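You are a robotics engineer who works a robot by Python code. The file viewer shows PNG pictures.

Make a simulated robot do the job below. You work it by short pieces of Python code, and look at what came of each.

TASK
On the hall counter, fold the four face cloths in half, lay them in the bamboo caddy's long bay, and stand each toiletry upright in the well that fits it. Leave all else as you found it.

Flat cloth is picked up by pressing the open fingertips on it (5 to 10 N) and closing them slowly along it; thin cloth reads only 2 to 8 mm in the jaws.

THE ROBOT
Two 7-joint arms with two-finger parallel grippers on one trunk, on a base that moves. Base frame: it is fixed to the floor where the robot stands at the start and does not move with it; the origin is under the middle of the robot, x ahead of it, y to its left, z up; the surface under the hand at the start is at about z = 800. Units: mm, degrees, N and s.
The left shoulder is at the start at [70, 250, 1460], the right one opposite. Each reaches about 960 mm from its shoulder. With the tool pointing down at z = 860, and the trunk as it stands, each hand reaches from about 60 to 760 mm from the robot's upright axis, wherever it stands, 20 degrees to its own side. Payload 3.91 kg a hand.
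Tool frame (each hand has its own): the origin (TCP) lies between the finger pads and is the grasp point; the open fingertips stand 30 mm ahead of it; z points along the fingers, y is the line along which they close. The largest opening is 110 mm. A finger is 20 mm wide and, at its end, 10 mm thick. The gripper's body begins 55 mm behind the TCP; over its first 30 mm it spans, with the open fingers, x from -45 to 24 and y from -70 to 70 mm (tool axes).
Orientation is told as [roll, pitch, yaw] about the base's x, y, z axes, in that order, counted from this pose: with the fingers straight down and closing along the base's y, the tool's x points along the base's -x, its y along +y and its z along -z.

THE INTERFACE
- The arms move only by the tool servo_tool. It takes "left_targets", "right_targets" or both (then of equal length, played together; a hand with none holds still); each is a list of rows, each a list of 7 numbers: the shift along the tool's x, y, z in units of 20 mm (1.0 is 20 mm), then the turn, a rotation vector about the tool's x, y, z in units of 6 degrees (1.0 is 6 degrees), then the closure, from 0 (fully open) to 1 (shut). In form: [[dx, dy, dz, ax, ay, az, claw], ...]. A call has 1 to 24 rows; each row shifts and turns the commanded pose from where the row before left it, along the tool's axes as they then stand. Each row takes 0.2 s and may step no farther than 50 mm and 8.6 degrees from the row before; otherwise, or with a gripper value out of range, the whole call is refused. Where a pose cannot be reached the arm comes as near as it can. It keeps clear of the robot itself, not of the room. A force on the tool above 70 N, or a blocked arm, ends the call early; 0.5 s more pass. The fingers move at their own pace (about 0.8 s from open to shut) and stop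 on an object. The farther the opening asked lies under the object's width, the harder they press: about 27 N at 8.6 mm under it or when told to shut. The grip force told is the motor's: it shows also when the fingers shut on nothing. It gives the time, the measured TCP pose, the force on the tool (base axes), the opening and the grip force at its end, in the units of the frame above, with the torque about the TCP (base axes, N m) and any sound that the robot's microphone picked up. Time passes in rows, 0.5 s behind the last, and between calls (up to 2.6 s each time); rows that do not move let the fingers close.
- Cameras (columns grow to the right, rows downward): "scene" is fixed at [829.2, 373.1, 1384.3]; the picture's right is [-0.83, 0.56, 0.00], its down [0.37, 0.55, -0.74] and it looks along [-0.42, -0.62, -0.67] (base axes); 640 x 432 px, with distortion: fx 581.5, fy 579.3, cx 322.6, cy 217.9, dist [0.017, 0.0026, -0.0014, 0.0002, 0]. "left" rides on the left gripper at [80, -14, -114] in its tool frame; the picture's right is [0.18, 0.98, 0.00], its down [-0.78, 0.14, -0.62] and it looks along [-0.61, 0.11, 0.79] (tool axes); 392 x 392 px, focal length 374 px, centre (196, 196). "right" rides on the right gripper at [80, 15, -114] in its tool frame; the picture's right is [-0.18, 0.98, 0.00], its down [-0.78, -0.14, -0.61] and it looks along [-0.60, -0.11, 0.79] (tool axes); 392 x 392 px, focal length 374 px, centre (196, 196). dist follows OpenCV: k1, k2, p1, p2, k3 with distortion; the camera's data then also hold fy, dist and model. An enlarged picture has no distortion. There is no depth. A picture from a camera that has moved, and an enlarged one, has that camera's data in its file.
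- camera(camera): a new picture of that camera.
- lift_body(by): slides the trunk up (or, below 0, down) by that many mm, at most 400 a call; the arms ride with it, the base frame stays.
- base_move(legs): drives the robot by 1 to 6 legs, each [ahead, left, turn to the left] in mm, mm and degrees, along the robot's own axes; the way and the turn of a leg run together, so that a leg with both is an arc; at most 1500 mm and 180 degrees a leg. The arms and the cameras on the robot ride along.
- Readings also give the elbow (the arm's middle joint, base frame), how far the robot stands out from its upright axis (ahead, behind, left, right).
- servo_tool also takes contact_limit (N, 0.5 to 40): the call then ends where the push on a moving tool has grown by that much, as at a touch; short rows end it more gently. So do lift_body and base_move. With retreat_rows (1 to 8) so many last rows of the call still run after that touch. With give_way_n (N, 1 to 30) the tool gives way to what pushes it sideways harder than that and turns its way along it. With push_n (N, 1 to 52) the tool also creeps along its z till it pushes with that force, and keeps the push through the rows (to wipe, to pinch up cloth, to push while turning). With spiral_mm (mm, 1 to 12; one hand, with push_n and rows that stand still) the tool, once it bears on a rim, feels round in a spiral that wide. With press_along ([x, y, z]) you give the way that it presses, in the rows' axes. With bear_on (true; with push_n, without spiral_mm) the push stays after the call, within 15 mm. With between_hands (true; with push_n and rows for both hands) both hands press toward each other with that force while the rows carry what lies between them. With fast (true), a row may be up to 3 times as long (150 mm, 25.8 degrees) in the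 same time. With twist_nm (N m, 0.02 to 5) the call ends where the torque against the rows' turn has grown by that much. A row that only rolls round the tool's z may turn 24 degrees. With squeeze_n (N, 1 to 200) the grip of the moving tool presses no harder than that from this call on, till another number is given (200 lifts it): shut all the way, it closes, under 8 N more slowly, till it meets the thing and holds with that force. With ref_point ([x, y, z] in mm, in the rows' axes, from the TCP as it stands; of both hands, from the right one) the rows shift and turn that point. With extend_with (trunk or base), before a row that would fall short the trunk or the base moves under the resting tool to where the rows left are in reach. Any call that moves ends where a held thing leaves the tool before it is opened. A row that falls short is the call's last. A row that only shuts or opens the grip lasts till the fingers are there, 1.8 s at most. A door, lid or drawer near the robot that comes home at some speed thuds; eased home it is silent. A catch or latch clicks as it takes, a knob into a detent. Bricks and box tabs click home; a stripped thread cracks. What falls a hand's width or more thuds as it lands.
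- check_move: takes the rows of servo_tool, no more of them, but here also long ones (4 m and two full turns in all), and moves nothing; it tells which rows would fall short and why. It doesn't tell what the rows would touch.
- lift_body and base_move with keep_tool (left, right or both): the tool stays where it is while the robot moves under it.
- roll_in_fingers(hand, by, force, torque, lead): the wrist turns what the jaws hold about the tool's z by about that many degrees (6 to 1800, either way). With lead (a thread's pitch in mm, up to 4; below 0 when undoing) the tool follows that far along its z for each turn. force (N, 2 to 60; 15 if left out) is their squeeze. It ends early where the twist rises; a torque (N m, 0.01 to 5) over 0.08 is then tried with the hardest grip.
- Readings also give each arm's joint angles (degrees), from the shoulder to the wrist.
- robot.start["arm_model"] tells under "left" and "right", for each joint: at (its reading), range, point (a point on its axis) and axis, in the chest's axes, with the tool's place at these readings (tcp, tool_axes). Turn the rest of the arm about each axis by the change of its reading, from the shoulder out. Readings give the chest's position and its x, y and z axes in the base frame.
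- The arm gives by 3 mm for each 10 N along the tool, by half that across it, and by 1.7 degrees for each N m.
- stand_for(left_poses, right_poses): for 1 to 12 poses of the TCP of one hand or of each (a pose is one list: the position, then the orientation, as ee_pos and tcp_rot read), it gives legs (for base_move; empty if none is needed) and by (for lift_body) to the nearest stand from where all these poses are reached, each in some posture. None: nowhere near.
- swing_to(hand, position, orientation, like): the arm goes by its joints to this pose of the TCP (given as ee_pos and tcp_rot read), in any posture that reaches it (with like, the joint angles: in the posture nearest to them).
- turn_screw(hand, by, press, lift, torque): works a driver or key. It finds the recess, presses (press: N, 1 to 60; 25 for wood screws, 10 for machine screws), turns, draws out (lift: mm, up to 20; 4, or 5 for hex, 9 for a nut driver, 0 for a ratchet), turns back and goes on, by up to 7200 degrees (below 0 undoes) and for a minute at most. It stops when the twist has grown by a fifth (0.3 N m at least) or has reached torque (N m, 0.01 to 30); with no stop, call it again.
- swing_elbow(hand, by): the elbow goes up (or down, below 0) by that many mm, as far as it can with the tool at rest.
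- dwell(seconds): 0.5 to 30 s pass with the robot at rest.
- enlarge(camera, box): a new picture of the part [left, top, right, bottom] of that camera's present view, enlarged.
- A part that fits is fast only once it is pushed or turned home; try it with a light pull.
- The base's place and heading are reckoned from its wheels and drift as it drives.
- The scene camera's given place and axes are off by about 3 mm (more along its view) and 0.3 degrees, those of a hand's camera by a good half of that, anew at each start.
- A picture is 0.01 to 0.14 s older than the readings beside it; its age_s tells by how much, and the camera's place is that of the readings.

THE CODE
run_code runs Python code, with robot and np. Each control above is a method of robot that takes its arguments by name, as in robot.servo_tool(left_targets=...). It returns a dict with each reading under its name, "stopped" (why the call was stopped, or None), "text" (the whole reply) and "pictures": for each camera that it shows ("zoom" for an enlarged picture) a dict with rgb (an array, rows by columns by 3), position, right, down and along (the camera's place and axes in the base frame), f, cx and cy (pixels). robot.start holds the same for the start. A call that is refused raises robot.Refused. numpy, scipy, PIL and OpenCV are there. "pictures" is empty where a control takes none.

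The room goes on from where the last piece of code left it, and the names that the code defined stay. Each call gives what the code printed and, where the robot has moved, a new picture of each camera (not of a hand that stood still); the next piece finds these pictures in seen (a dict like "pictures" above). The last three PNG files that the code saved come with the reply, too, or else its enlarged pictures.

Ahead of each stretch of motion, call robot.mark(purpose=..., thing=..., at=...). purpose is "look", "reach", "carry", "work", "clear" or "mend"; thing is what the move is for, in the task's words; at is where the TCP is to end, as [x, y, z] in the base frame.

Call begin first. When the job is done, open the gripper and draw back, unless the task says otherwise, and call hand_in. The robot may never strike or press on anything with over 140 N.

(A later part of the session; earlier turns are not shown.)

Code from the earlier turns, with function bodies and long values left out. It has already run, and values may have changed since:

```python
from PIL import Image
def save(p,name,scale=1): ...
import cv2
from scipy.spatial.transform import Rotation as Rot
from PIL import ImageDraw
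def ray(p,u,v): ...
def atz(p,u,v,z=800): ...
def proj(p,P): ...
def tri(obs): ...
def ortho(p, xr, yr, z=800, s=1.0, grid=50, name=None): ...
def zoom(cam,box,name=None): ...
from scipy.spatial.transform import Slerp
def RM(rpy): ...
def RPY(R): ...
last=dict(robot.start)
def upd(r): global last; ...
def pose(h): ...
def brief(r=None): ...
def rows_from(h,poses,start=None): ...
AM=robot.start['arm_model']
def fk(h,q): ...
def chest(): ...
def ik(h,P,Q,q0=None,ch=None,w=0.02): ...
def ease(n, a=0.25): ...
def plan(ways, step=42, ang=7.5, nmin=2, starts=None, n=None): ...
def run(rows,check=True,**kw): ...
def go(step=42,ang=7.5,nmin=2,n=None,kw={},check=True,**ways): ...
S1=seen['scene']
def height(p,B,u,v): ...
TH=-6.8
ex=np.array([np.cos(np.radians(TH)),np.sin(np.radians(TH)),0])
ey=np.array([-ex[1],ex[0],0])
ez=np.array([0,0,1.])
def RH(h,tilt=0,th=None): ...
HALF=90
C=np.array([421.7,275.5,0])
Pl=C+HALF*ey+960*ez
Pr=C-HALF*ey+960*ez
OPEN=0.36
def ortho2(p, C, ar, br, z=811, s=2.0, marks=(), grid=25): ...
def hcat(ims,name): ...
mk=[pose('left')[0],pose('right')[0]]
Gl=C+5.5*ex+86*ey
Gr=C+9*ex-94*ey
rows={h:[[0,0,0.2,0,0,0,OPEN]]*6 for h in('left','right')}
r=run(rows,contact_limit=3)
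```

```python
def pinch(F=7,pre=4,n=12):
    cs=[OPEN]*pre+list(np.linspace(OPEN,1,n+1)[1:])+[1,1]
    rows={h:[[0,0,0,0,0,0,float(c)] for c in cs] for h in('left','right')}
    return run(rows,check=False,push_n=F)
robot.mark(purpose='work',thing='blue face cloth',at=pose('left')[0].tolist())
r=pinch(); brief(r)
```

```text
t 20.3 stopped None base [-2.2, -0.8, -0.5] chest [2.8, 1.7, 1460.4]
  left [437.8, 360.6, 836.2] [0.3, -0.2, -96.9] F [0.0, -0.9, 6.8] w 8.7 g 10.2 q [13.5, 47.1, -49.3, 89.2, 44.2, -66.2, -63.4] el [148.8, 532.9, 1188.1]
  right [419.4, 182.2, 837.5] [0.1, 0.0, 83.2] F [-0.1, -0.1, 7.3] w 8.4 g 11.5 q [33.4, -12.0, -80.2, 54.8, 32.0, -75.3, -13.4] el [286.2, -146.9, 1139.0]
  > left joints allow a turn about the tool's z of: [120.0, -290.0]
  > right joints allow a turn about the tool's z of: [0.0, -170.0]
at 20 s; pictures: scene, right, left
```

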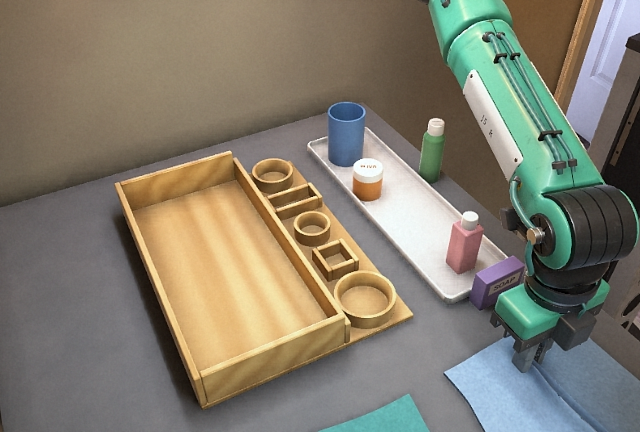

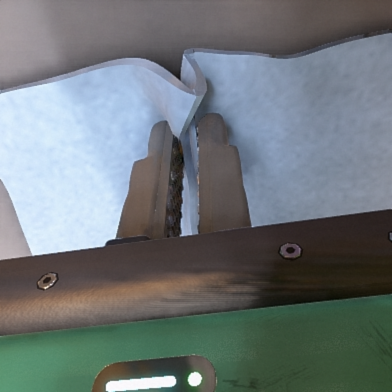

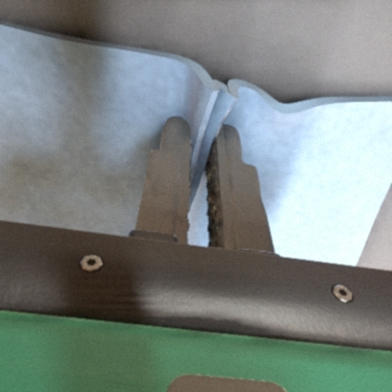

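```python
mk=[pose('left')[0],pose('right')[0]]
ortho2(seen['scene'],C,(-160,160),(-160,160),z=809,marks=mk).save('o2.png')
z=zoom('scene',[430,300,640,432],'o1.png')
```

```text
at 20 s; pictures: o2.png, o1.png
```

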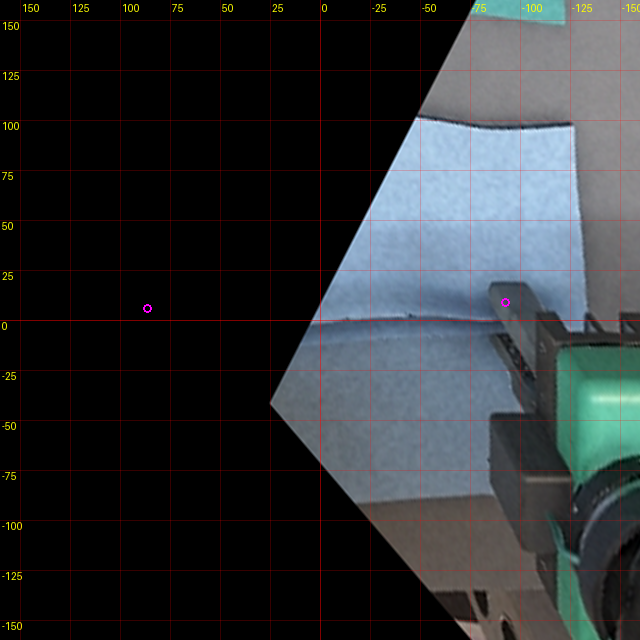

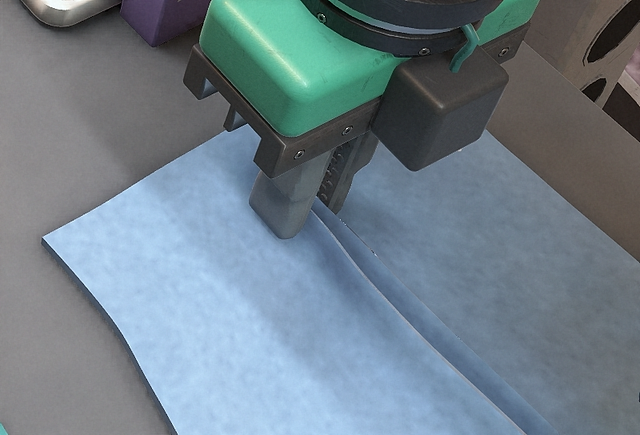

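```python
CB=np.array([637.2,-142.7,0])
def both(Cc,a,b,ztip,tilt,c=1.0,half=89.7,da=(0,0),dz=(0,0)):
    o={}
    for i,(h,sg) in enumerate((('left',1),('right',-1))):
        R=RH(h,tilt); tip=np.array([Cc[0],Cc[1],ztip+dz[i]])+(a+da[i])*ex+(b+sg*half)*ey
        o[h]=(tip-30*R[:,2],R,c)
    return o
def seq(*ws): return {h:[w[h] for w in ws] for h in ws[0]}
DA=(-1.4,1.4)
W=seq(both(C,7.3,-3,900,0,da=DA),both(C,60,-20,965,5,da=DA),both(CB,-20,190,985,15,da=DA),both(CB,35,0,975,22,da=DA))
rows=plan(W,step=30); print(len(rows['left']))
robot.mark(purpose='carry',thing='blue face cloth',at=W['left'][-1][0].tolist())
r=run(rows); brief(r)
```

```text
27
STOPPED stopped in row 7 (right hand): the arm was blocked (forearm on something outside); the commanded pose is now the measured one
t 26.0 stopped stopped in row 7 (right hand): the arm was blocked (forearm on something outside); the commanded pose is now the measured one base [-2.3, -0.8, -0.5] chest [5.4, 2.0, 1460.7]
  left [651.2, 93.6, 1007.3] [16.4, 0.2, -96.9] F [-0.8, -0.3, -0.4] w 8.1 g 9.3 q [40.6, 17.9, -54.5, 82.0, 31.1, -82.2, -50.0] el [329.8, 358.0, 1176.0]
  right [630.8, -81.4, 1009.9] [-16.4, 0.1, 83.2] F [-0.4, 0.0, -0.3] w 8.1 g 9.7 q [47.2, 20.8, -67.9, 84.9, 35.5, -82.3, -26.0] el [353.8, -375.0, 1207.9]
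  > left joints allow a turn about the tool's z of: [140.0, -160.0]
  > right joints allow a turn about the tool's z of: [200.0, -170.0]
  > the right forearm leant on something, up to 24 N
  > stops so far: 1
  > stopped in row 7 (right hand): the arm was blocked (forearm on something outside); the commanded pose is now the measured one
at 26 s; pictures: scene, right, left
```

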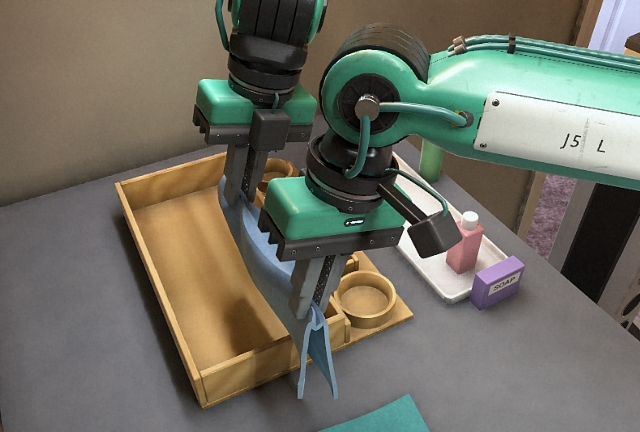

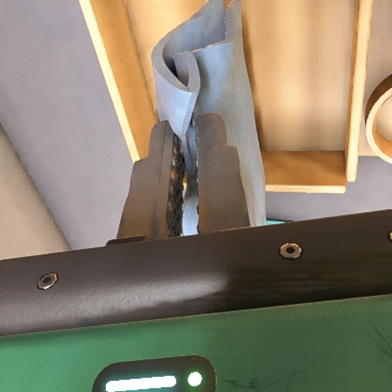

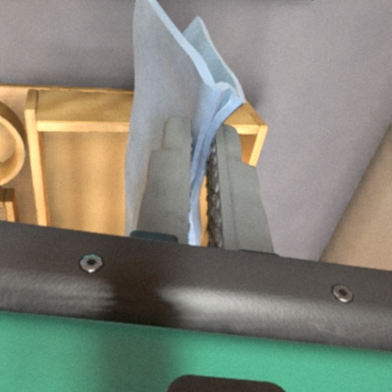

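```python
robot.mark(purpose='mend',thing='right elbow clear of the wall',at=pose('right')[0].tolist())
r=upd(robot.swing_elbow(hand='right',by=-95)); brief(r)
print('elbow b',np.array(last['right_elbow'])@ey)
```

```text
t 27.7 stopped None base [-2.2, -0.8, -0.5] chest [5.8, 0.2, 1460.9]
  left [651.7, 93.4, 1007.6] [16.3, 0.2, -96.9] F [-0.5, -0.8, -0.2] w 8.1 g 9.1 q [40.6, 18.0, -54.5, 81.9, 31.2, -82.2, -50.1] el [329.8, 358.0, 1176.0]
  right [632.0, -82.5, 1010.1] [-16.4, 0.1, 83.1] F [-0.3, 0.2, -0.6] w 8.1 g 10.1 q [27.8, 5.1, -33.8, 84.8, 8.8, -92.6, -50.5] el [270.9, -274.0, 1116.1]
  > the right forearm leant on something, up to 7 N
  > stops so far: 1
elbow b -239.99691420696
at 28 s; pictures: scene
```

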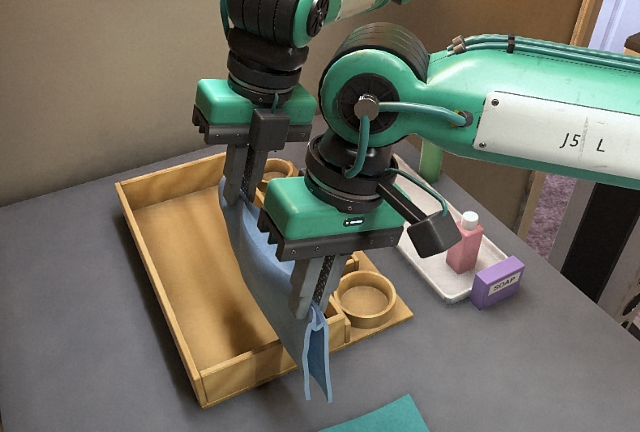

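```python
def jac(h,q):
    m=AM[h]; R=np.eye(3); t=np.zeros(3); ax=[];pt=[]
    for i in range(7):
        a=np.array(m['axis'][i]);a/=np.linalg.norm(a);p=np.array(m['point'][i])
        pt.append(R@p+t);ax.append(R@a)
        Ri=Rot.from_rotvec(a*np.radians(q[i]-m['at'][i])).as_matrix()
        t=t+R@(p-Ri@p); R=R@Ri
    P=R@np.array(m['tcp'])+t
    J=np.array([np.r_[np.cross(a,P-p),a] for a,p in zip(ax,pt)]).T
    return P,R@np.array(m['tool_axes']).T,J,pt
def simarm(h,q,poses,c,k=0.0,marg=25,kc=0.0,wt=np.ones(7),sub=2):
    q=np.array(q,float); lo,hi=np.array(AM[h]['range']).T; out=[]
    for P,Q in poses:
        for it in range(sub+2):
            p,R,J,pt=jac(h,q)
            e=np.r_[P-c-p,Rot.from_matrix(Q@R.T).as_rotvec()]
            Wi=np.diag(1/wt); Jp=Wi@J.T@np.linalg.inv(J@Wi@J.T+1e-6*np.eye(6))
            g=k*(np.maximum(0,lo+marg-q)-np.maximum(0,q-hi+marg))-kc*(q-(lo+hi)/2)*(200/(hi-lo))**2
            f=1/(sub-it) if it<sub else 1
            q=q+np.degrees(Jp@e)*f+((np.eye(7)-Jp@J)@g if it<sub else 0)
        out.append((q.copy(),jac(h,q)[3][3]+c))
    return out
def poses_of(rows,start):
    p,R=start;o=[]
    for r in rows:
        p=p+R@np.array(r[:3])*20; R=R@Rot.from_rotvec(np.radians(np.array(r[3:6])*6)).as_matrix(); o.append((p,R))
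    return o
def lin(p0,o0,p1,o1,n):
    sl=Slerp([0,1],Rot.from_matrix([RM(o0),RM(o1)]))
    return [(np.array(p0)+(np.array(p1)-p0)*t,sl(t).as_matrix()) for t in np.arange(1,n+1)/n]
c0=np.array([4,1,1460.])
ps=poses_of(rows['right'],(np.array([419.4,182.2,837.5]),RM((0.1,0,83.2))))
i=int(np.argmin([np.linalg.norm(p-[630.8,-81.4,1009.9]) for p,_ in ps])); print(i)
data=[('right',[33.4,-12,-80.2,54.8,32,-75.3,-13.4],ps[:i+1],[47.2,20.8,-67.9,84.9,35.5,-82.3,-26]),
('left',[15.2,13.4,-35.8,96.4,19.4,-100.4,37.1],lin([489.8,116,945.4],(0,0,0),[410,410,1170],(0,0,0),12),[8.7,72.1,-16.3,126.4,71.4,-94.7,39.3]),
('right',[2.8,-6,13.5,113.9,-7.1,-114.6,-16],lin([443,-305,1011],(0,0,0),[440,-20,1015],(0,0,48),9)+lin([440,-20,1015],(0,0,48),[411,185,961],(0,0,83),8),[29.8,-10.3,-68.1,76.7,23.6,-97,-13.8]),
('left',[8.7,72.1,-16.3,126.4,71.4,-94.7,39.3],lin([409,410,1170],(0,0,0),[432,364,960],(0,0,-96.5),17),[14.9,57.1,-44.9,107.8,50.4,-77.9,-57.0]),
('left',[13.5,47.1,-49.3,89.2,44.2,-66.2,-63.4],poses_of(rows['left'],(np.array([437.8,360.6,836.2]),RM((0.3,-.2,-96.9))))[:i+1],[40.6,17.9,-54.5,82.0,31.1,-82.2,-50.0])]
for k,marg,kc in [(0,25,0),(0.3,20,0),(1,20,0),(0.3,30,0),(0,20,0.01),(0,20,0.05)]:
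    print(k,marg,kc)
    for h,q,ps_,qe in data: print('   ',(simarm(h,q,ps_,c0,k,marg,kc)[-1][0]-qe).round(0))
```

```text
18
0 25 0
    [ 1. -0. -1. -1.  1.  1. -0.]
    [ -5. -28.  21.  -1. -18. -27. -14.]
    [-19. -14.  26.  -1. -34.  -3. -25.]
    [ 1.  0. -1. -1.  1.  1. -0.]
    [ 0.  0.  1. -0.  0. -0. -1.]
0.3 20 0
    [ 2.  0. -2. -1.  2.  1.  1.]
    [-3. -7.  7. -1. -4. -7. -3.]
    [-13.  -8.  17.  -1. -22.  -3. -16.]
    [ 1.  0. -1. -1.  1.  1. -0.]
    [ 0.  0.  1. -0.  0. -0. -1.]
1 20 0
    [ 4.  1. -6. -1.  4.  3.  3.]
    [  7.   4. -10.  -1.   2.   4.   1.]
    [-5. -2.  6. -1. -7. -1. -5.]
    [ 1.  0. -1. -1.  1.  1. -0.]
    [ 0.  0.  1. -0.  0. -0. -1.]
0.3 30 0
    [  7.   2. -10.  -1.   7.   5.   5.]
    [ 4.  2. -6. -1.  1.  3.  1.]
    [-4. -2.  6. -1. -6. -1. -5.]
    [ 3.  1. -5. -1.  2.  2.  1.]
    [ 0.  0.  1. -0.  0. -0. -1.]
0 20 0.01
    [ 1.  0. -1. -1.  1.  1.  0.]
    [ -5. -22.  18.  -1. -13. -22. -10.]
    [-15. -10.  20.  -1. -25.  -3. -19.]
    [ 3.  1. -4. -1.  2.  2.  1.]
    [ 2.  1. -3. -0.  3.  1.  1.]
0 20 0.05
    [ 3.  1. -4. -1.  3.  2.  2.]
    [ 1. -1. -0. -1. -0. -1. -0.]
    [-0. -0.  1. -1. -0.  0. -1.]
    [ 10.   4. -14.  -1.   4.   6.   4.]
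    [  7.   4. -11.  -0.   8.   5.   6.]
at 28 s; pictures: none, as the robot has not moved
```

```python
def predict(rows,starts=None,qs=None,c=None,show=True):
    res={}
    for h,v in rows.items():
        st=(starts or {}).get(h) or pose(h)
        q=(qs or {}).get(h,last[h+'_joint angles'])
        o=simarm(h,q,poses_of(v,st),np.array(last['chest position']) if c is None else c,1,20)
        E=np.array([e for _,e in o]);Q=np.array([q for q,_ in o]);lo,hi=np.array(AM[h]['range']).T
        mg=np.minimum(Q-lo,hi-Q).min(0)
        res[h]=dict(q=Q[-1],bmin=(E@ey).min(),zmin=E[:,2].min(),E=E,mg=mg)
        if show: print(h,'elbow end',E[-1].round(0),'min b',round((E@ey).min()),'min z',round(E[:,2].min()),'q end',Q[-1].round(0),'margins',mg.round(0))
    return res
for b in (0,20):
    W=seq(both(CB,35,b,975,22,da=DA),both(CB,60,b,915,25,da=DA),both(CB,-25,b,830,30,da=DA),both(CB,-80,b,930,30,da=DA))
    predict(plan(W,step=30))
z=zoom('scene',[200,160,400,420],'o1.png')
```

```text
left elbow end [ 281.  294. 1122.] min b 248 min z 1120 q end [ 30.   9. -66.  87.   6. -76. -31.] margins [ 96.  19.  80.  49. 133.  33. 122.]
right elbow end [ 117. -390. 1089.] min b -374 min z 1085 q end [  4.  22. -27. 105.   3. -74. -51.] margins [ 70.  29. 114.  39. 149.  23. 112.]
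left elbow end [ 276.  310. 1122.] min b 265 min z 1119 q end [ 30.  11. -64.  89.   6. -76. -32.] margins [ 95.  22.  82.  51. 133.  33. 122.]
right elbow end [ 125. -379. 1086.] min b -361 min z 1083 q end [  5.  20. -29. 104.   2. -75. -50.] margins [ 71.  29. 114.  40. 150.  23. 113.]
at 29 s; pictures: o1.png
```

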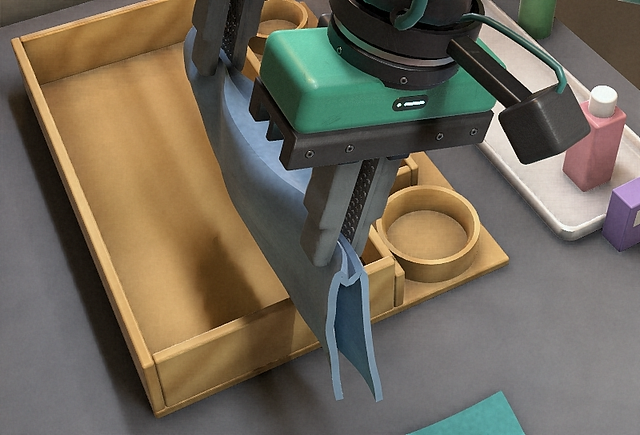

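```python
def sim_body(d,qs=None,c=None,poses=None,n=10):
    c=np.array(last['chest position']) if c is None else c; o={}
    for h in('left','right'):
        P,Q=(poses or {}).get(h) or pose(h)
        q=(qs or {}).get(h,last[h+'_joint angles'])
        o[h]=simarm(h,q,[(P-np.array(d)*t,Q) for t in np.arange(1,n+1)/n],c,1,20)[-1][0]
    return o,c+d
CG=np.array([692,247,0.])
for dy,dz in ((130,-110),(160,-130),(110,-110)):
    print('---',dy,dz)
    qs,c=sim_body(dy*ey); qs,c=sim_body(dz*ez,qs,c); print({h:q.round(0) for h,q in qs.items()})
    b=10
    W=seq(both(CB,35,b,975,22,da=DA),both(CB,60,b,915,25,da=DA),both(CB,-25,b,830,30,da=DA),both(CB,-80,b,930,30,da=DA))
    res=predict(plan(W,step=30),qs=qs,c=c)
    st={h:W[h][-1][:2] for h in W}
    W2=seq(both(CG,0,0,930,0),both(CG,0,0,808,0),both(CG,0,0,960,5),both(CB,35,b,975,22),both(CB,60,b,915,25),both(CB,-25,b,830,30),both(CB,-80,b,930,30))
    predict(plan(W2,step=30,starts=st),starts=st,qs={h:res[h]['q'] for h in res},c=c)
```

```text
--- 130 -110
{'left': array([ 48.,   4., -56.,  83.,  30., -97., -42.]), 'right': array([  32.,   23.,  -31.,  102.,   27., -104.,  -50.])}
left elbow end [ 393.  343. 1095.] min b 315 min z 1081 q end [ 49.  -2. -80.  85.  20. -88. -16.] margins [112.  10.  65.  48. 134.  19. 131.]
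right elbow end [ 138. -410. 1080.] min b -391 min z 1047 q end [  7.  48. -24. 118.  26. -77. -45.] margins [ 72.  49. 115.  26. 127.  13. 113.]
left elbow end [ 418.  347. 1127.] min b 323 min z 1096 q end [ 55.  -2. -87.  85.  26. -85. -10.] margins [107.  11.  57.  48. 103.  26. 107.]
right elbow end [ 175. -458. 1154.] min b -434 min z 1027 q end [ 20.  59. -45. 119.  29. -70. -31.] margins [ 74.  17.  92.  25. 118.  16. 123.]
--- 160 -130
{'left': array([ 51.,   1., -56.,  81.,  30., -98., -40.]), 'right': array([  33.,   28.,  -30.,  104.,   32., -104.,  -50.])}
left elbow end [ 417.  347. 1107.] min b 321 min z 1086 q end [ 55.  -6. -85.  83.  25. -88. -11.] margins [110.   6.  60.  45. 132.  17. 133.]
right elbow end [ 137. -411. 1096.] min b -392 min z 1051 q end [  7.  54. -24. 120.  31. -74. -44.] margins [ 72.  54. 114.  24. 122.  13. 113.]
left elbow end [ 434.  348. 1134.] min b 328 min z 1108 q end [ 60.  -6. -90.  83.  30. -85.  -7.] margins [102.   7.  53.  44.  99.  27. 112.]
right elbow end [ 177. -454. 1185.] min b -429 min z 1025 q end [ 26.  67. -52. 120.  34. -65. -28.] margins [ 74.  24.  86.  24. 112.  15. 124.]
--- 110 -110
{'left': array([ 48.,   7., -55.,  84.,  31., -97., -43.]), 'right': array([  33.,   21.,  -32.,  101.,   25., -104.,  -49.])}
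left elbow end [ 379.  339. 1081.] min b 312 min z 1069 q end [ 47.  -0. -77.  88.  17. -89. -19.] margins [110.  12.  68.  52. 133.  19. 130.]
right elbow end [ 148. -422. 1073.] min b -401 min z 1044 q end [  9.  46. -28. 119.  24. -79. -43.] margins [ 75.  47. 113.  25. 128.  12. 115.]
left elbow end [ 403.  345. 1109.] min b 321 min z 1081 q end [ 52.   1. -83.  88.  23. -87. -13.] margins [110.  13.  61.  51. 105.  25. 104.]
right elbow end [ 186. -469. 1146.] min b -444 min z 1027 q end [ 23.  57. -48. 119.  28. -72. -29.] margins [ 76.  14.  90.  25. 119.  16. 126.]
at 29 s; pictures: none, as the robot has not moved
```

```python
z=zoom('scene',[480,130,640,380],'o1.png')
for u,v in((578,40),(520,235)):
    o,d=ray(S1,u,v); t=(-375-o@ey)/(d@ey); print('wall end',o+t*d)
def Rz(a): return Rot.from_euler('z',a,degrees=True).as_matrix()
def simw(h,q,poses,chests,k=1,marg=20):
    # poses in the world, chests: list of (pos,heading)
    loc=[(Rz(-a)@(P-c),Rz(-a)@Q) for (P,Q),(c,a) in zip(poses,chests)]
    o=simarm(h,q,loc,np.zeros(3),k,marg)
    return [(qq,Rz(a)@e+c) for (qq,e),(c,a) in zip(o,chests)]
def trial(stages,qs=None,st=None,ch=None,show=True):
    qs=dict(qs or {h:last[h+'_joint angles'] for h in('left','right')}); st=dict(st or {h:pose(h) for h in qs})
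    ch=ch or (np.array(last['chest position']),last['robot x, y, heading'][2]+0.5)
    for name,kind,arg in stages:
        line=name+': '
        if kind=='rows': rows=plan(arg,step=30,starts=st)
        for h in qs:
            if kind=='rows':
                if h not in rows: continue
                ps=poses_of(rows[h],st[h]); chs=[ch]*len(ps)
            else:
                ts=np.arange(1,13)/12; chs=[(ch[0]+(np.array(arg[0])-ch[0])*t,ch[1]+(arg[1]-ch[1])*t) for t in ts]
                ps=[st[h]]*12 if kind=='keep' else [(Rz(a-ch[1])@(st[h][0]-ch[0])+c,Rz(a-ch[1])@st[h][1]) for c,a in chs]
            o=simw(h,qs[h],ps,chs); qs[h]=o[-1][0]; st[h]=ps[-1]
            E=np.array([e for _,e in o]);Q=np.array([q for q,_ in o]);lo,hi=np.array(AM[h]['range']).T
            mg=np.minimum(Q-lo,hi-Q).min(0)
            line+=f" {h[0]} bmin {(E@ey).min():.0f} zmin {E[:,2].min():.0f} j4min {Q[:,3].min():.0f} marg j{mg.argmin()+1}:{mg.min():.0f} |"
        if kind!='rows': ch=(np.array(arg[0],float),arg[1])
        if show: print(line)
    return qs,st,ch
b=10
LAY=seq(both(CB,35,b,975,22),both(CB,60,b,915,25),both(CB,-25,b,830,30),both(CB,-80,b,930,30))
for base,hd in (((10,70,1460),0),((10,100,1460),-7),((10,130,1460),-14),((20,170,1460),-20),((-20,130,1430),-7),((20,200,1440),-25)):
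    print('--',base,hd)
    trial([('step','keep',(base,hd)),('lay','rows',LAY)])
```

```text
wall end [-345.6 -336.4  805.5]
wall end [-358.2 -334.9  193.4]
-- (10, 70, 1460) 0
step:  l bmin 396 zmin 1174 j4min 77 marg j6:32 | r bmin -237 zmin 1113 j4min 84 marg j6:23 |
lay:  l bmin 262 zmin 1143 j4min 39 marg j2:11 | r bmin -337 zmin 1091 j4min 76 marg j6:23 |
-- (10, 100, 1460) -7
step:  l bmin 398 zmin 1169 j4min 81 marg j6:30 | r bmin -236 zmin 1117 j4min 83 marg j6:23 |
lay:  l bmin 284 zmin 1130 j4min 44 marg j2:16 | r bmin -307 zmin 1092 j4min 69 marg j6:25 |
-- (10, 130, 1460) -14
step:  l bmin 400 zmin 1166 j4min 82 marg j6:29 | r bmin -234 zmin 1118 j4min 77 marg j6:23 |
lay:  l bmin 303 zmin 1123 j4min 49 marg j2:21 | r bmin -275 zmin 1095 j4min 60 marg j2:28 |
-- (20, 170, 1460) -20
step:  l bmin 403 zmin 1161 j4min 82 marg j6:27 | r bmin -232 zmin 1118 j4min 74 marg j6:23 |
lay:  l bmin 323 zmin 1122 j4min 51 marg j2:23 | r bmin -240 zmin 1100 j4min 53 marg j2:26 |
-- (-20, 130, 1430) -7
step:  l bmin 398 zmin 1159 j4min 75 marg j6:29 | r bmin -234 zmin 1110 j4min 81 marg j6:23 |
lay:  l bmin 269 zmin 1135 j4min 33 marg j2:10 | r bmin -288 zmin 1071 j4min 66 marg j6:24 |
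-- (20, 200, 1440) -25
step:  l bmin 405 zmin 1146 j4min 83 marg j6:24 | r bmin -231 zmin 1117 j4min 70 marg j2:22 |
lay:  l bmin 339 zmin 1106 j4min 55 marg j6:24 | r bmin -212 zmin 1087 j4min 47 marg j2:23 |
at 29 s; pictures: o1.png
```

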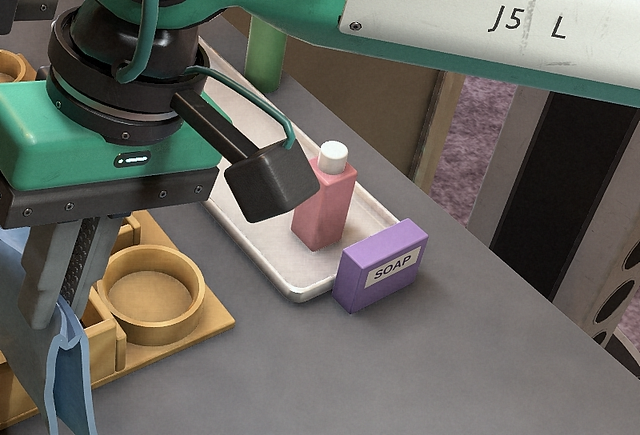

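```python
def predict(rows,show=True):
    c=np.array(last['chest position']); ax=np.array(last['chest axes'][0]); a=np.degrees(np.arctan2(ax[1],ax[0])); res={}
    for h,v in rows.items():
        ps=poses_of(v,pose(h)); o=simw(h,last[h+'_joint angles'],ps,[(c,a)]*len(ps))
        E=np.array([e for _,e in o]);Q=np.array([q for q,_ in o]);lo,hi=np.array(AM[h]['range']).T
        mg=np.minimum(Q-lo,hi-Q).min(0)
        res[h]=dict(q=Q[-1],bmin=(E@ey).min(),zmin=E[:,2].min())
        if show: print(h,'n',len(v),'elbow end',E[-1].round(0),'min b',round((E@ey).min()),'min z',round(E[:,2].min()),'q end',Q[-1].round(0),'margins',mg.round(0))
    return res
def safe_run(rows,**kw):
    res=predict(rows)
    if 'right' in res and res['right']['bmin']<-300: raise RuntimeError('elbow near wall')
    return run(rows,**kw)
robot.mark(purpose='carry',thing='blue face cloth',at=pose('left')[0].tolist())
r=upd(robot.base_move(legs=[[0,137,-13.5]],keep_tool='both')); brief(r); print(last['stands out'],last['chest axes'])
```

```text
t 31.8 stopped None base [17.6, 133.7, -13.2] chest [21.5, 134.6, 1461.0]
  left [652.1, 94.5, 1008.1] [15.9, 0.3, -96.9] F [-0.7, -0.1, -0.3] w 8.1 g 9.0 q [37.4, 18.7, -52.5, 86.5, 26.7, -87.6, -36.7] el [404.1, 415.8, 1163.1]
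  right [631.4, -81.5, 1009.4] [-16.4, 0.0, 83.1] F [-0.6, 0.1, -0.2] w 8.1 g 9.8 q [31.0, 5.9, -36.0, 81.2, 14.7, -88.6, -61.9] el [233.0, -204.1, 1126.9]
  > stops so far: 1
[690.0, 290.0, 450.0, 360.0] [[0.9729, -0.2311, -0.0038], [0.2311, 0.9729, -0.0009], [0.0039, 0.0, 1.0]]
at 32 s; pictures: scene
```

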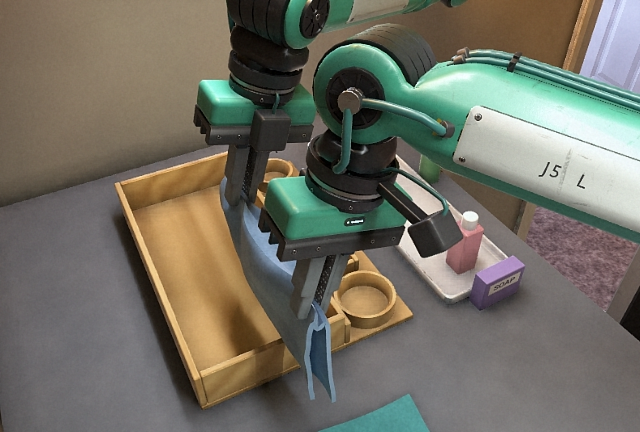

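```python
W=seq(both(CB,30,40,978,22,da=DA),both(CB,45,6,950,25,da=DA),both(CB,47,5,925,25,da=DA))
robot.mark(purpose='carry',thing='blue face cloth',at=W['left'][-1][0].tolist())
r=safe_run(plan(W,step=28)); brief(r)
z=zoom('scene',[110,140,390,420],'o1.png')
```

```text
left n 9 elbow end [ 411.  270. 1178.] min b 317 min z 1164 q end [ 43.  -2. -59.  56.  14. -70. -32.] margins [104.  21.  88.  54. 138.  28. 135.]
right n 9 elbow end [ 215. -264. 1136.] min b -242 min z 1129 q end [ 31.  15. -30.  69.  20. -67. -74.] margins [ 97.  30. 111.  63. 144.  27.  98.]
t 35.2 stopped None base [17.6, 133.5, -13.1] chest [21.5, 132.1, 1460.8]
  left [681.4, -52.0, 952.8] [25.2, 0.1, -96.7] F [-1.0, -1.1, -0.1] w 8.1 g 8.8 q [42.8, -0.9, -59.0, 57.9, 13.7, -71.0, -31.3] el [408.2, 274.0, 1175.1]
  right [663.2, -230.1, 952.9] [-24.8, 0.1, 83.1] F [-0.3, 0.3, -0.4] w 8.1 g 9.6 q [30.8, 15.3, -31.0, 70.4, 19.9, -67.5, -72.8] el [212.1, -267.2, 1136.1]
  > left joints allow a turn about the tool's z of: [170.0, -110.0]
  > right joints allow a turn about the tool's z of: [140.0, -160.0]
  > stops so far: 1
at 35 s; pictures: scene, right, left, o1.png
```

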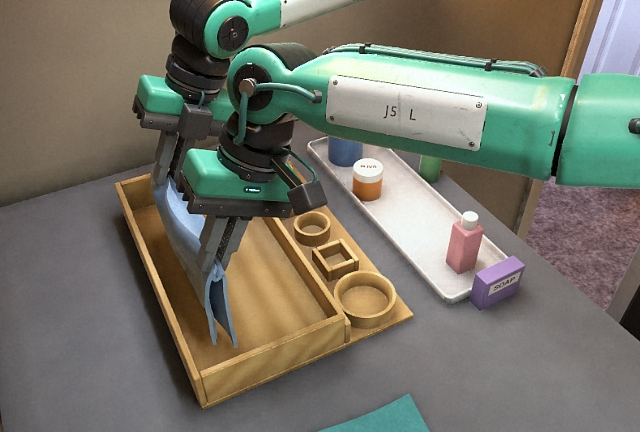

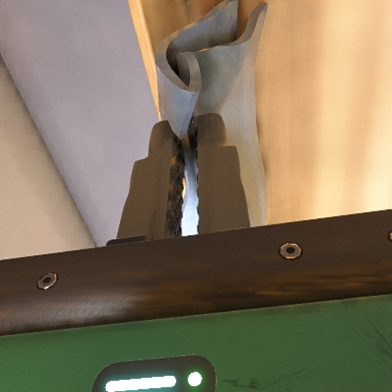

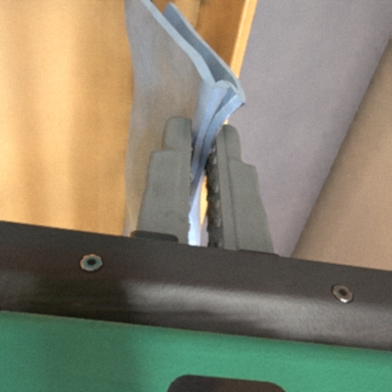

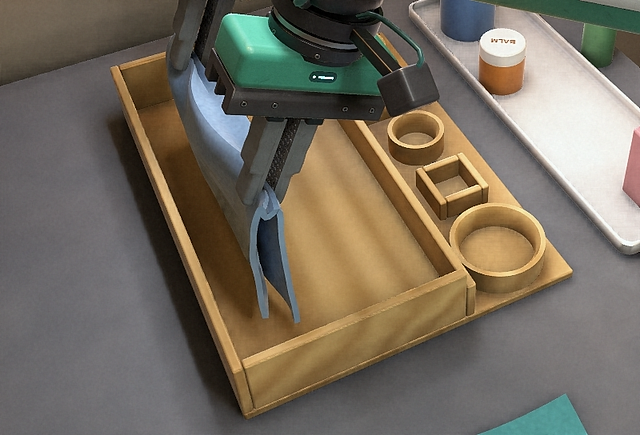

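```python
def loc(P,Cc=None):
    Cc=CB if Cc is None else Cc; q=np.array(P)-np.array([Cc[0],Cc[1],0]); return np.array([q@ex,q@ey,q[2]])
def atb(p,u,v,b,Cc=None):
    Cc=CB if Cc is None else Cc; o,d=ray(p,u,v); t=(b-(o-Cc)@ey)/(d@ey); return o+t*d
for uv in((265,318),(297,322),(268,190)):
    print([loc(atb(z,*uv,b)) for b in(122,130)])
X,e=tri([(z,265,318),(seen['left'],171,3)]);print(loc(X),e)
X,e=tri([(z,262,186),(seen['left'],243,100)]);print(loc(X),e)
for h in('left','right'):
    p,R=pose(h);print(loc(p+30*R[:,2]), proj(z,p+30*R[:,2]))
print('back wall in left cam',loc(atz(seen['left'],229,70,864)),loc(atz(seen['left'],243,0,864)),' right cam',loc(atz(seen['right'],143,0,864)),loc(atz(seen['right'],160,100,864)))
zl=zoom('left',[100,0,290,150],'o2.png');zr=zoom('right',[110,0,300,150],'o3.png')
```

```text
[array([ 55.7, 122. , 828.8]), array([ 57.1, 130. , 839.6])]
[array([ 32.5, 122. , 809. ]), array([ 34.4, 130. , 820.1])]
[array([ 37. , 122. , 956.9]), array([ 38.8, 130. , 965.1])]
[ 59.2 133.4 846.8] [np.float64(2.8), np.float64(4.1)]
[ 39.7 128.2 963.4] [np.float64(6.1), np.float64(12.9)]
[ 45.9  95.4 925.7] [248.2 200.8]
[ 48.7 -83.8 925.7] [174.4  60.4]
back wall in left cam [ 95.5 102.5 864. ] [ 94.  140.4 864. ]  right cam [  99.6 -129.1  864. ] [105. -72. 864.]
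at 35 s; pictures: o2.png, o3.png
```

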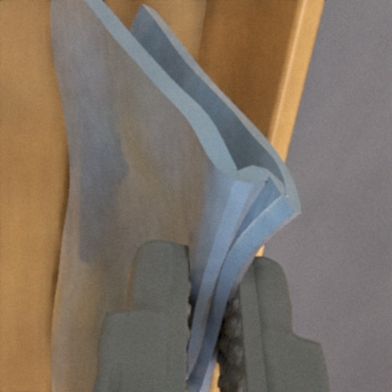

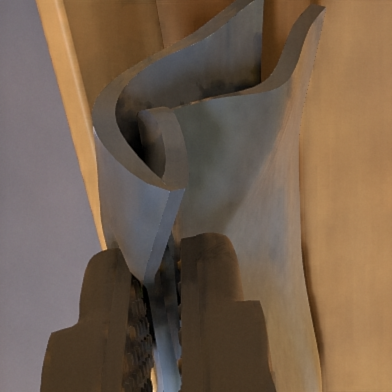

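```python
def arc(b,z0=811,o=5,da=DA):
    pts=[(70,112,25),(66,101,25),(45,97,26),(25,89,27),(5,74,28),(-12,51,30),(-24,29,31),(-28,18,32)]
    return [both(CB,a+o,b,z0+h,t,da=da) for a,h,t in pts]
W=seq(*arc(5))
robot.mark(purpose='carry',thing='blue face cloth',at=W['left'][-1][0].tolist())
r=safe_run(plan(W,step=12)); brief(r)
z=zoom('scene',[110,140,390,420],'o1.png')
```

```text
left n 19 elbow end [ 358.  286. 1131.] min b 297 min z 1131 q end [ 33.  -1. -66.  57.  -1. -61. -18.] margins [ 99.  19.  81.  46. 148.  45. 138.]
right n 19 elbow end [ 133. -262. 1099.] min b -248 min z 1099 q end [ 17.  17. -31.  72.  13. -49. -69.] margins [ 83.  36. 116.  59. 143.  48.  97.]
t 39.6 stopped None base [17.6, 133.5, -13.1] chest [20.2, 132.2, 1460.7]
  left [607.5, -43.4, 854.3] [31.7, 0.1, -96.8] F [-1.4, -1.0, -0.1] w 8.1 g 8.5 q [32.5, -0.6, -64.8, 57.6, -1.2, -61.6, -19.1] el [352.0, 289.1, 1127.9]
  right [589.8, -221.9, 855.1] [-32.2, -0.4, 83.1] F [-0.8, 0.4, 0.4] w 8.1 g 9.1 q [17.2, 17.1, -30.7, 72.7, 12.5, -49.5, -69.0] el [128.0, -260.0, 1097.9]
  > left joints allow a turn about the tool's z of: [200.0, -80.0]
  > right joints allow a turn about the tool's z of: [110.0, -200.0]
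  > stops so far: 1
at 40 s; pictures: scene, right, left, o1.png
```

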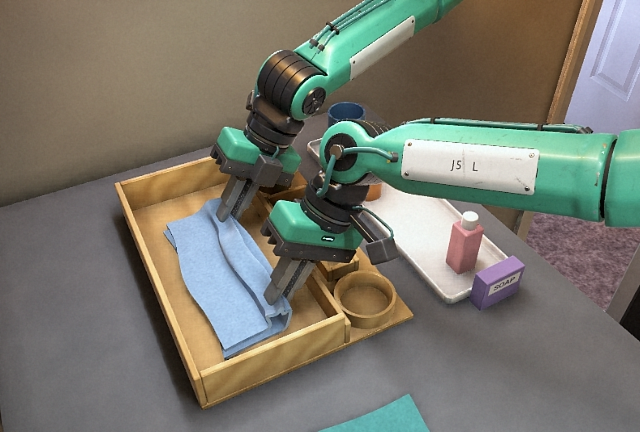

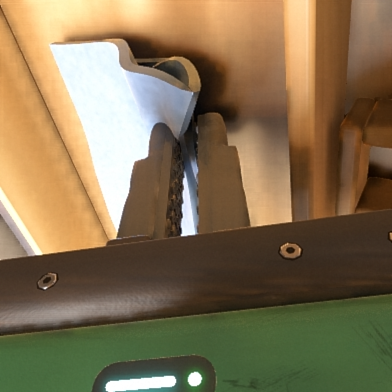

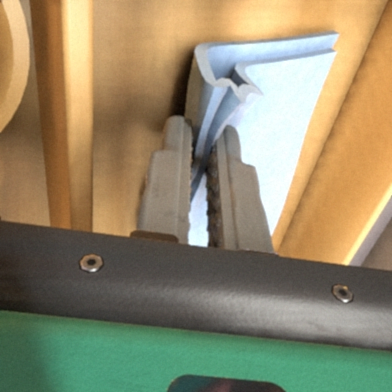

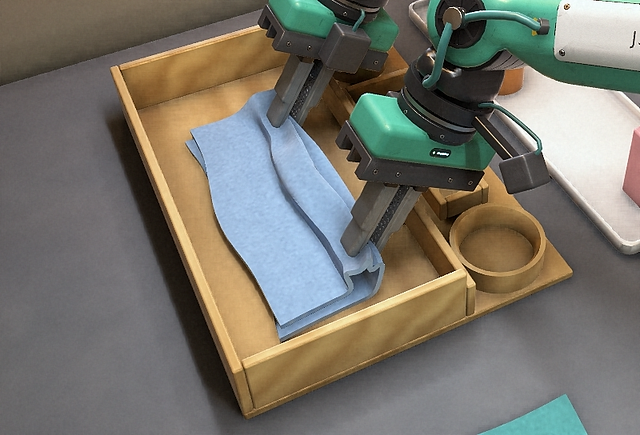

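```python
mk=[pose(h)[0]+30*pose(h)[1][:,2] for h in('left','right')]
a=ortho2(z,CB,(-120,120),(-200,200),z=815,marks=mk,s=2.4);a.save('o1.png')
hcat([ortho2(seen['left'],CB,(-120,120),(0,200),z=815,marks=mk,s=2.4),ortho2(seen['right'],CB,(-120,120),(-200,0),z=815,marks=mk,s=2.4)],'o2.png')
```

```text
at 40 s; pictures: o1.png, o2.png
```

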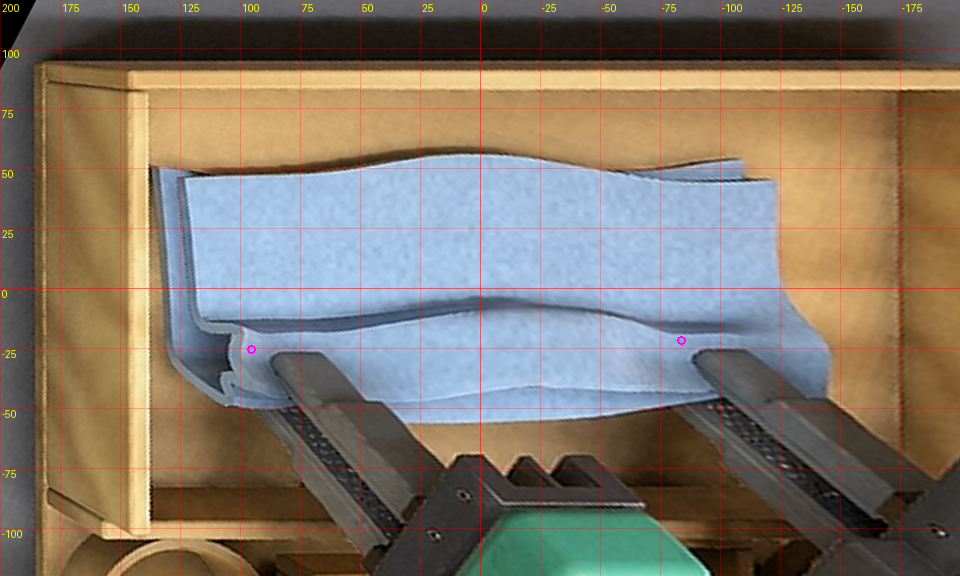

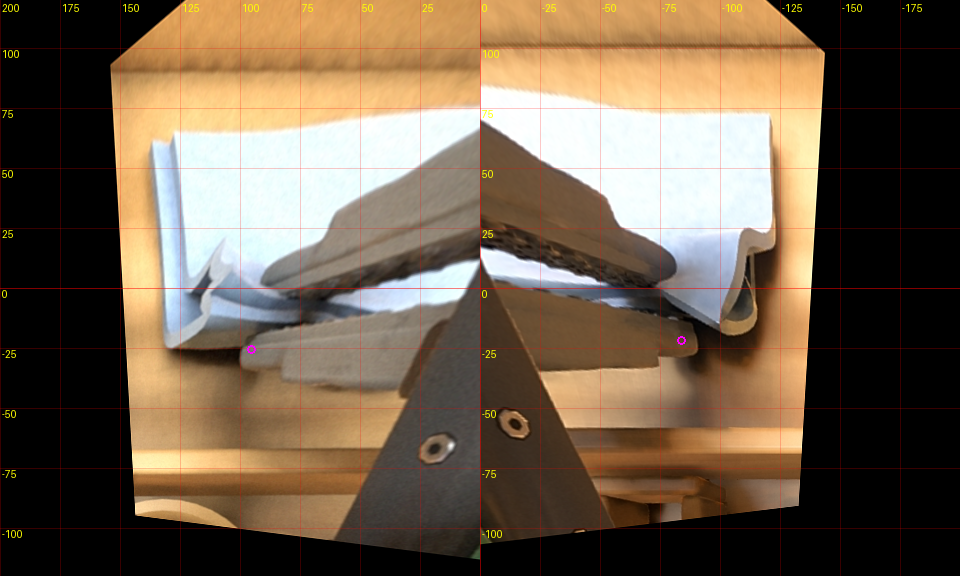

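```python
def cur(c,d=(0,0,0),tilt=None):
    o={}
    for h in('left','right'):
        p,R=pose(h); tip=p+30*R[:,2]+d[0]*ex+d[1]*ey+d[2]*ez
        Q=R if tilt is None else RH(h,tilt)
        o[h]=(tip-30*Q[:,2],Q,c)
    return o
def release():
    ws=[cur(0.88,(-1,0,0)),cur(0.80,(-3,0,1)),cur(0.76,(-8,0,4)),cur(0.74,(-15,0,11)),cur(0.72,(-23,0,24)),cur(0.68,(-31,0,45)),cur(0.6,(-35,5,72)),cur(0.5,(-35,15,95))]
    return {h:rows_from(h,[w[h] for w in ws]) for h in('left','right')}
rows=release()
robot.mark(purpose='clear',thing='blue face cloth',at=poses_of(rows['left'],pose('left'))[-1][0].tolist())
r=safe_run(rows); brief(r)
z=zoom('scene',[110,140,390,420],'o1.png')
```

```text
left n 8 elbow end [ 357.  338. 1124.] min b 326 min z 1121 q end [ 31.   7. -63.  81.   1. -78. -21.] margins [ 96.  22.  82.  55. 163.  37. 151.]
right n 8 elbow end [  97. -281. 1098.] min b -269 min z 1096 q end [ 13.  21. -29.  93.  12. -65. -65.] margins [ 79.  40. 116.  51. 151.  50. 103.]
t 41.8 stopped None base [17.6, 133.5, -13.2] chest [20.1, 132.2, 1460.9]
  left [574.4, -24.1, 949.8] [31.9, 0.1, -96.9] F [-1.1, -1.0, 0.1] w 55.2 g 0.0 q [31.4, 7.0, -64.4, 82.1, 1.1, -78.7, -20.3] el [358.1, 341.9, 1125.1]
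  right [556.1, -203.1, 949.4] [-32.3, -0.4, 83.1] F [-0.4, -0.1, -0.2] w 54.6 g 0.1 q [12.7, 20.9, -28.8, 94.0, 11.9, -65.0, -65.7] el [92.1, -278.1, 1097.0]
  > left joints allow a turn about the tool's z of: [210.0, -100.0]
  > right joints allow a turn about the tool's z of: [100.0, -200.0]
  > stops so far: 1
at 42 s; pictures: scene, right, left, o1.png
```

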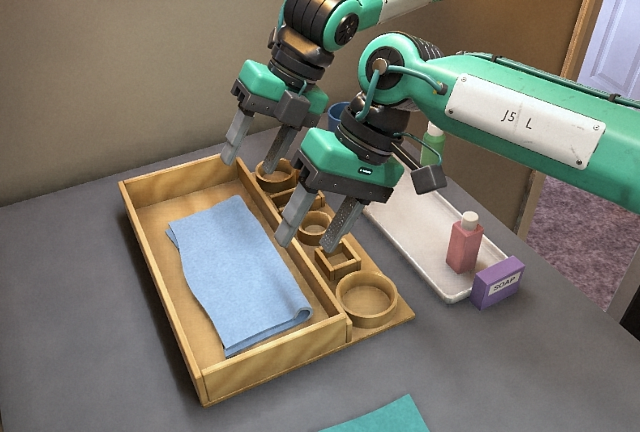

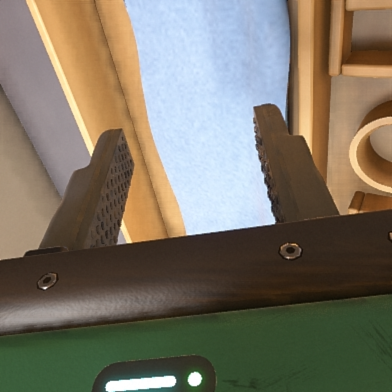

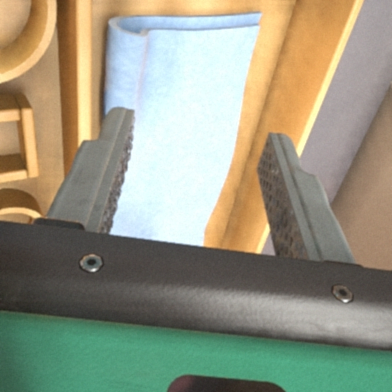

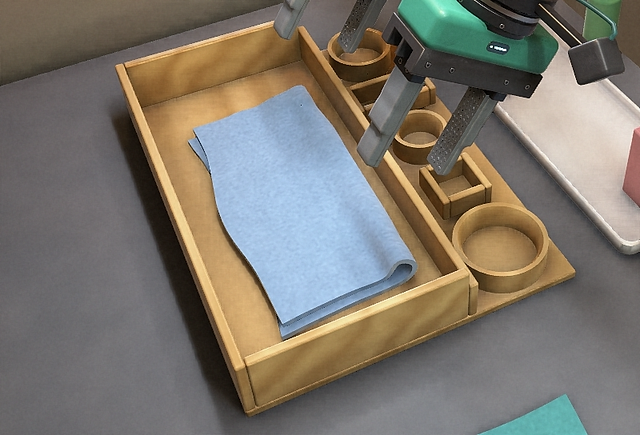

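```python
CG=np.array([692.6,248,0.]);CY=np.array([452,562,0.]);CP=np.array([725,536,0.])
def LAYF(z0): return seq(both(CB,70,5,z0+165,25),both(CB,80,5,z0+105,25),both(CB,-10,5,z0+20,32),both(CB,-30,20,z0+120,25))
for zt in (1460,1410,1380):
  for base,hd in (((30,260),0),((35,300),-4),((25,220),0)):
    print('--',zt,base,hd)
    trial([('step','ride',((*base,zt),hd)),('pick','rows',seq(both(CG,0,0,930,0),both(CG,0,0,808,0),both(CG,0,0,900,0),both(CG,-20,-30,985,12))),('back','ride',((18,134,zt),-13.3)),('lay','rows',LAYF(822))])
```

```text
-- 1460 (30, 260) 0
step:  l bmin 395 zmin 1125 j4min 81 marg j2:29 | r bmin -255 zmin 1097 j4min 94 marg j2:44 |
pick:  l bmin 503 zmin 1129 j4min 20 marg j2:18 | r bmin -93 zmin 1097 j4min 37 marg j6:19 |
back:  l bmin 414 zmin 1182 j4min 77 marg j6:29 | r bmin -196 zmin 1116 j4min 86 marg j6:19 |
lay:  l bmin 293 zmin 1140 j4min 45 marg j2:18 | r bmin -257 zmin 1101 j4min 60 marg j6:20 |
-- 1460 (35, 300) -4
step:  l bmin 397 zmin 1125 j4min 81 marg j2:29 | r bmin -252 zmin 1097 j4min 94 marg j2:44 |
pick:  l bmin 542 zmin 1128 j4min 29 marg j2:21 | r bmin -67 zmin 1097 j4min 35 marg j2:19 |
back:  l bmin 417 zmin 1177 j4min 78 marg j6:28 | r bmin -192 zmin 1120 j4min 85 marg j6:20 |
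lay:  l bmin 293 zmin 1139 j4min 45 marg j2:18 | r bmin -251 zmin 1099 j4min 60 marg j6:21 |
-- 1460 (25, 220) 0
step:  l bmin 392 zmin 1125 j4min 81 marg j2:29 | r bmin -258 zmin 1097 j4min 94 marg j2:44 |
pick:  l bmin 499 zmin 1128 j4min 26 marg j2:23 | r bmin -134 zmin 1096 j4min 30 marg j2:16 |
back:  l bmin 443 zmin 1185 j4min 78 marg j6:30 | r bmin -175 zmin 1125 j4min 82 marg j6:20 |
lay:  l bmin 294 zmin 1140 j4min 45 marg j2:18 | r bmin -264 zmin 1104 j4min 60 marg j6:21 |
-- 1410 (30, 260) 0
step:  l bmin 395 zmin 1075 j4min 81 marg j2:29 | r bmin -255 zmin 1047 j4min 94 marg j2:44 |
pick:  l bmin 552 zmin 1079 j4min 40 marg j6:23 | r bmin -95 zmin 1047 j4min 51 marg j6:13 |
back:  l bmin 416 zmin 1143 j4min 81 marg j6:23 | r bmin -264 zmin 1089 j4min 90 marg j6:14 |
lay:  l bmin 311 zmin 1092 j4min 54 marg j2:21 | r bmin -330 zmin 1093 j4min 67 marg j6:19 |
-- 1410 (35, 300) -4
step:  l bmin 397 zmin 1075 j4min 81 marg j2:29 | r bmin -252 zmin 1047 j4min 94 marg j2:44 |
pick:  l bmin 581 zmin 1079 j4min 45 marg j6:21 | r bmin -69 zmin 1047 j4min 49 marg j6:14 |
back:  l bmin 419 zmin 1138 j4min 83 marg j6:21 | r bmin -256 zmin 1091 j4min 89 marg j6:15 |
lay:  l bmin 311 zmin 1092 j4min 54 marg j2:21 | r bmin -322 zmin 1087 j4min 68 marg j6:20 |
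-- 1410 (25, 220) 0
step:  l bmin 392 zmin 1075 j4min 81 marg j2:29 | r bmin -258 zmin 1047 j4min 94 marg j2:44 |
pick:  l bmin 536 zmin 1079 j4min 43 marg j6:24 | r bmin -135 zmin 1047 j4min 45 marg j6:13 |
back:  l bmin 446 zmin 1146 j4min 83 marg j6:24 | r bmin -229 zmin 1089 j4min 87 marg j6:14 |
lay:  l bmin 312 zmin 1093 j4min 54 marg j2:21 | r bmin -327 zmin 1091 j4min 68 marg j6:18 |
-- 1380 (30, 260) 0
step:  l bmin 395 zmin 1045 j4min 81 marg j2:29 | r bmin -255 zmin 1017 j4min 94 marg j2:44 |
pick:  l bmin 567 zmin 1049 j4min 47 marg j6:19 | r bmin -96 zmin 1018 j4min 56 marg j6:11 |
back:  l bmin 420 zmin 1122 j4min 84 marg j6:19 | r bmin -297 zmin 1086 j4min 92 marg j6:13 |
lay:  l bmin 320 zmin 1070 j4min 58 marg j6:21 | r bmin -362 zmin 1096 j4min 71 marg j6:20 |
-- 1380 (35, 300) -4
step:  l bmin 397 zmin 1045 j4min 81 marg j2:29 | r bmin -252 zmin 1017 j4min 94 marg j2:44 |
pick:  l bmin 594 zmin 1049 j4min 51 marg j6:18 | r bmin -70 zmin 1018 j4min 55 marg j6:11 |
back:  l bmin 429 zmin 1121 j4min 86 marg j6:18 | r bmin -290 zmin 1087 j4min 91 marg j6:13 |
lay:  l bmin 324 zmin 1077 j4min 58 marg j6:20 | r bmin -356 zmin 1089 j4min 71 marg j6:20 |
-- 1380 (25, 220) 0
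step:  l bmin 392 zmin 1045 j4min 81 marg j2:29 | r bmin -258 zmin 1017 j4min 94 marg j2:44 |
pick:  l bmin 536 zmin 1049 j4min 49 marg j6:20 | r bmin -136 zmin 1017 j4min 51 marg j6:11 |
back:  l bmin 446 zmin 1123 j4min 85 marg j6:20 | r bmin -266 zmin 1081 j4min 89 marg j6:12 |
lay:  l bmin 319 zmin 1067 j4min 59 marg j6:20 | r bmin -362 zmin 1097 j4min 71 marg j6:19 |
at 42 s; pictures: none, as the robot has not moved
```

```python
def leg_to(x,y,hd):
    x0,y0,h0=last['robot x, y, heading']; t=hd-h0; m=np.radians(h0+t/2); d=np.array([x-x0,y-y0])
    k=1 if abs(t)<1e-3 else np.radians(t/2)/np.sin(np.radians(t/2))
    return [float(k*(d[0]*np.cos(m)+d[1]*np.sin(m))),float(k*(-d[0]*np.sin(m)+d[1]*np.cos(m))),float(t)]
W=seq(both(CG,8,0,925,0,c=OPEN))
robot.mark(purpose='reach',thing='green face cloth',at=W['left'][-1][0].tolist())
r=upd(robot.base_move(legs=[leg_to(33,285,-3)])); brief(r)
if not r['stopped']:
    r=safe_run(plan(W,step=35)); brief(r)
```

```text
t 43.8 stopped None base [34.9, 286.2, -3.3] chest [35.9, 286.2, 1460.9]
  left [609.3, 229.5, 949.6] [31.9, 0.1, -86.7] F [-1.4, -1.3, 0.2] w 55.2 g 0.0 q [31.4, 7.0, -64.4, 82.0, 1.0, -78.6, -20.3] el [332.0, 550.8, 1125.0]
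  right [622.6, 51.2, 949.8] [-32.3, -0.2, 93.3] F [-0.7, -0.1, -0.3] w 54.6 g 0.0 q [12.7, 20.9, -28.9, 94.1, 11.7, -65.1, -65.7] el [179.9, -106.0, 1096.9]
  > stops so far: 1
left n 6 elbow end [ 415.  553. 1196.] min b 591 min z 1130 q end [ 46.   8. -53.  55.  40. -84. -59.] margins [ 98.  31.  84.  53. 124.  31. 113.]
right n 6 elbow end [ 344.   26. 1153.] min b -70 min z 1098 q end [ 37.   0. -30.  59.  18. -92. -61.] margins [ 81.  23. 116.  52. 146.  23. 107.]
t 46.5 stopped None base [34.9, 286.0, -3.3] chest [37.7, 286.4, 1461.0]
  left [711.1, 335.8, 954.6] [0.0, -0.1, -96.7] F [0.0, 0.1, 0.1] w 69.0 g 0.2 q [45.9, 8.1, -52.7, 56.6, 39.3, -85.1, -57.9] el [412.0, 557.2, 1193.1]
  right [690.5, 156.2, 954.3] [0.1, 0.1, 83.2] F [-0.1, -0.2, -0.1] w 71.7 g 0.0 q [36.8, 1.1, -30.5, 60.0, 18.3, -92.3, -60.9] el [339.9, 22.0, 1150.9]
  > left joints allow a turn about the tool's z of: [120.0, -250.0]
  > right joints allow a turn about the tool's z of: [120.0, -130.0]
  > stops so far: 1
at 46 s; pictures: scene, right, left
```

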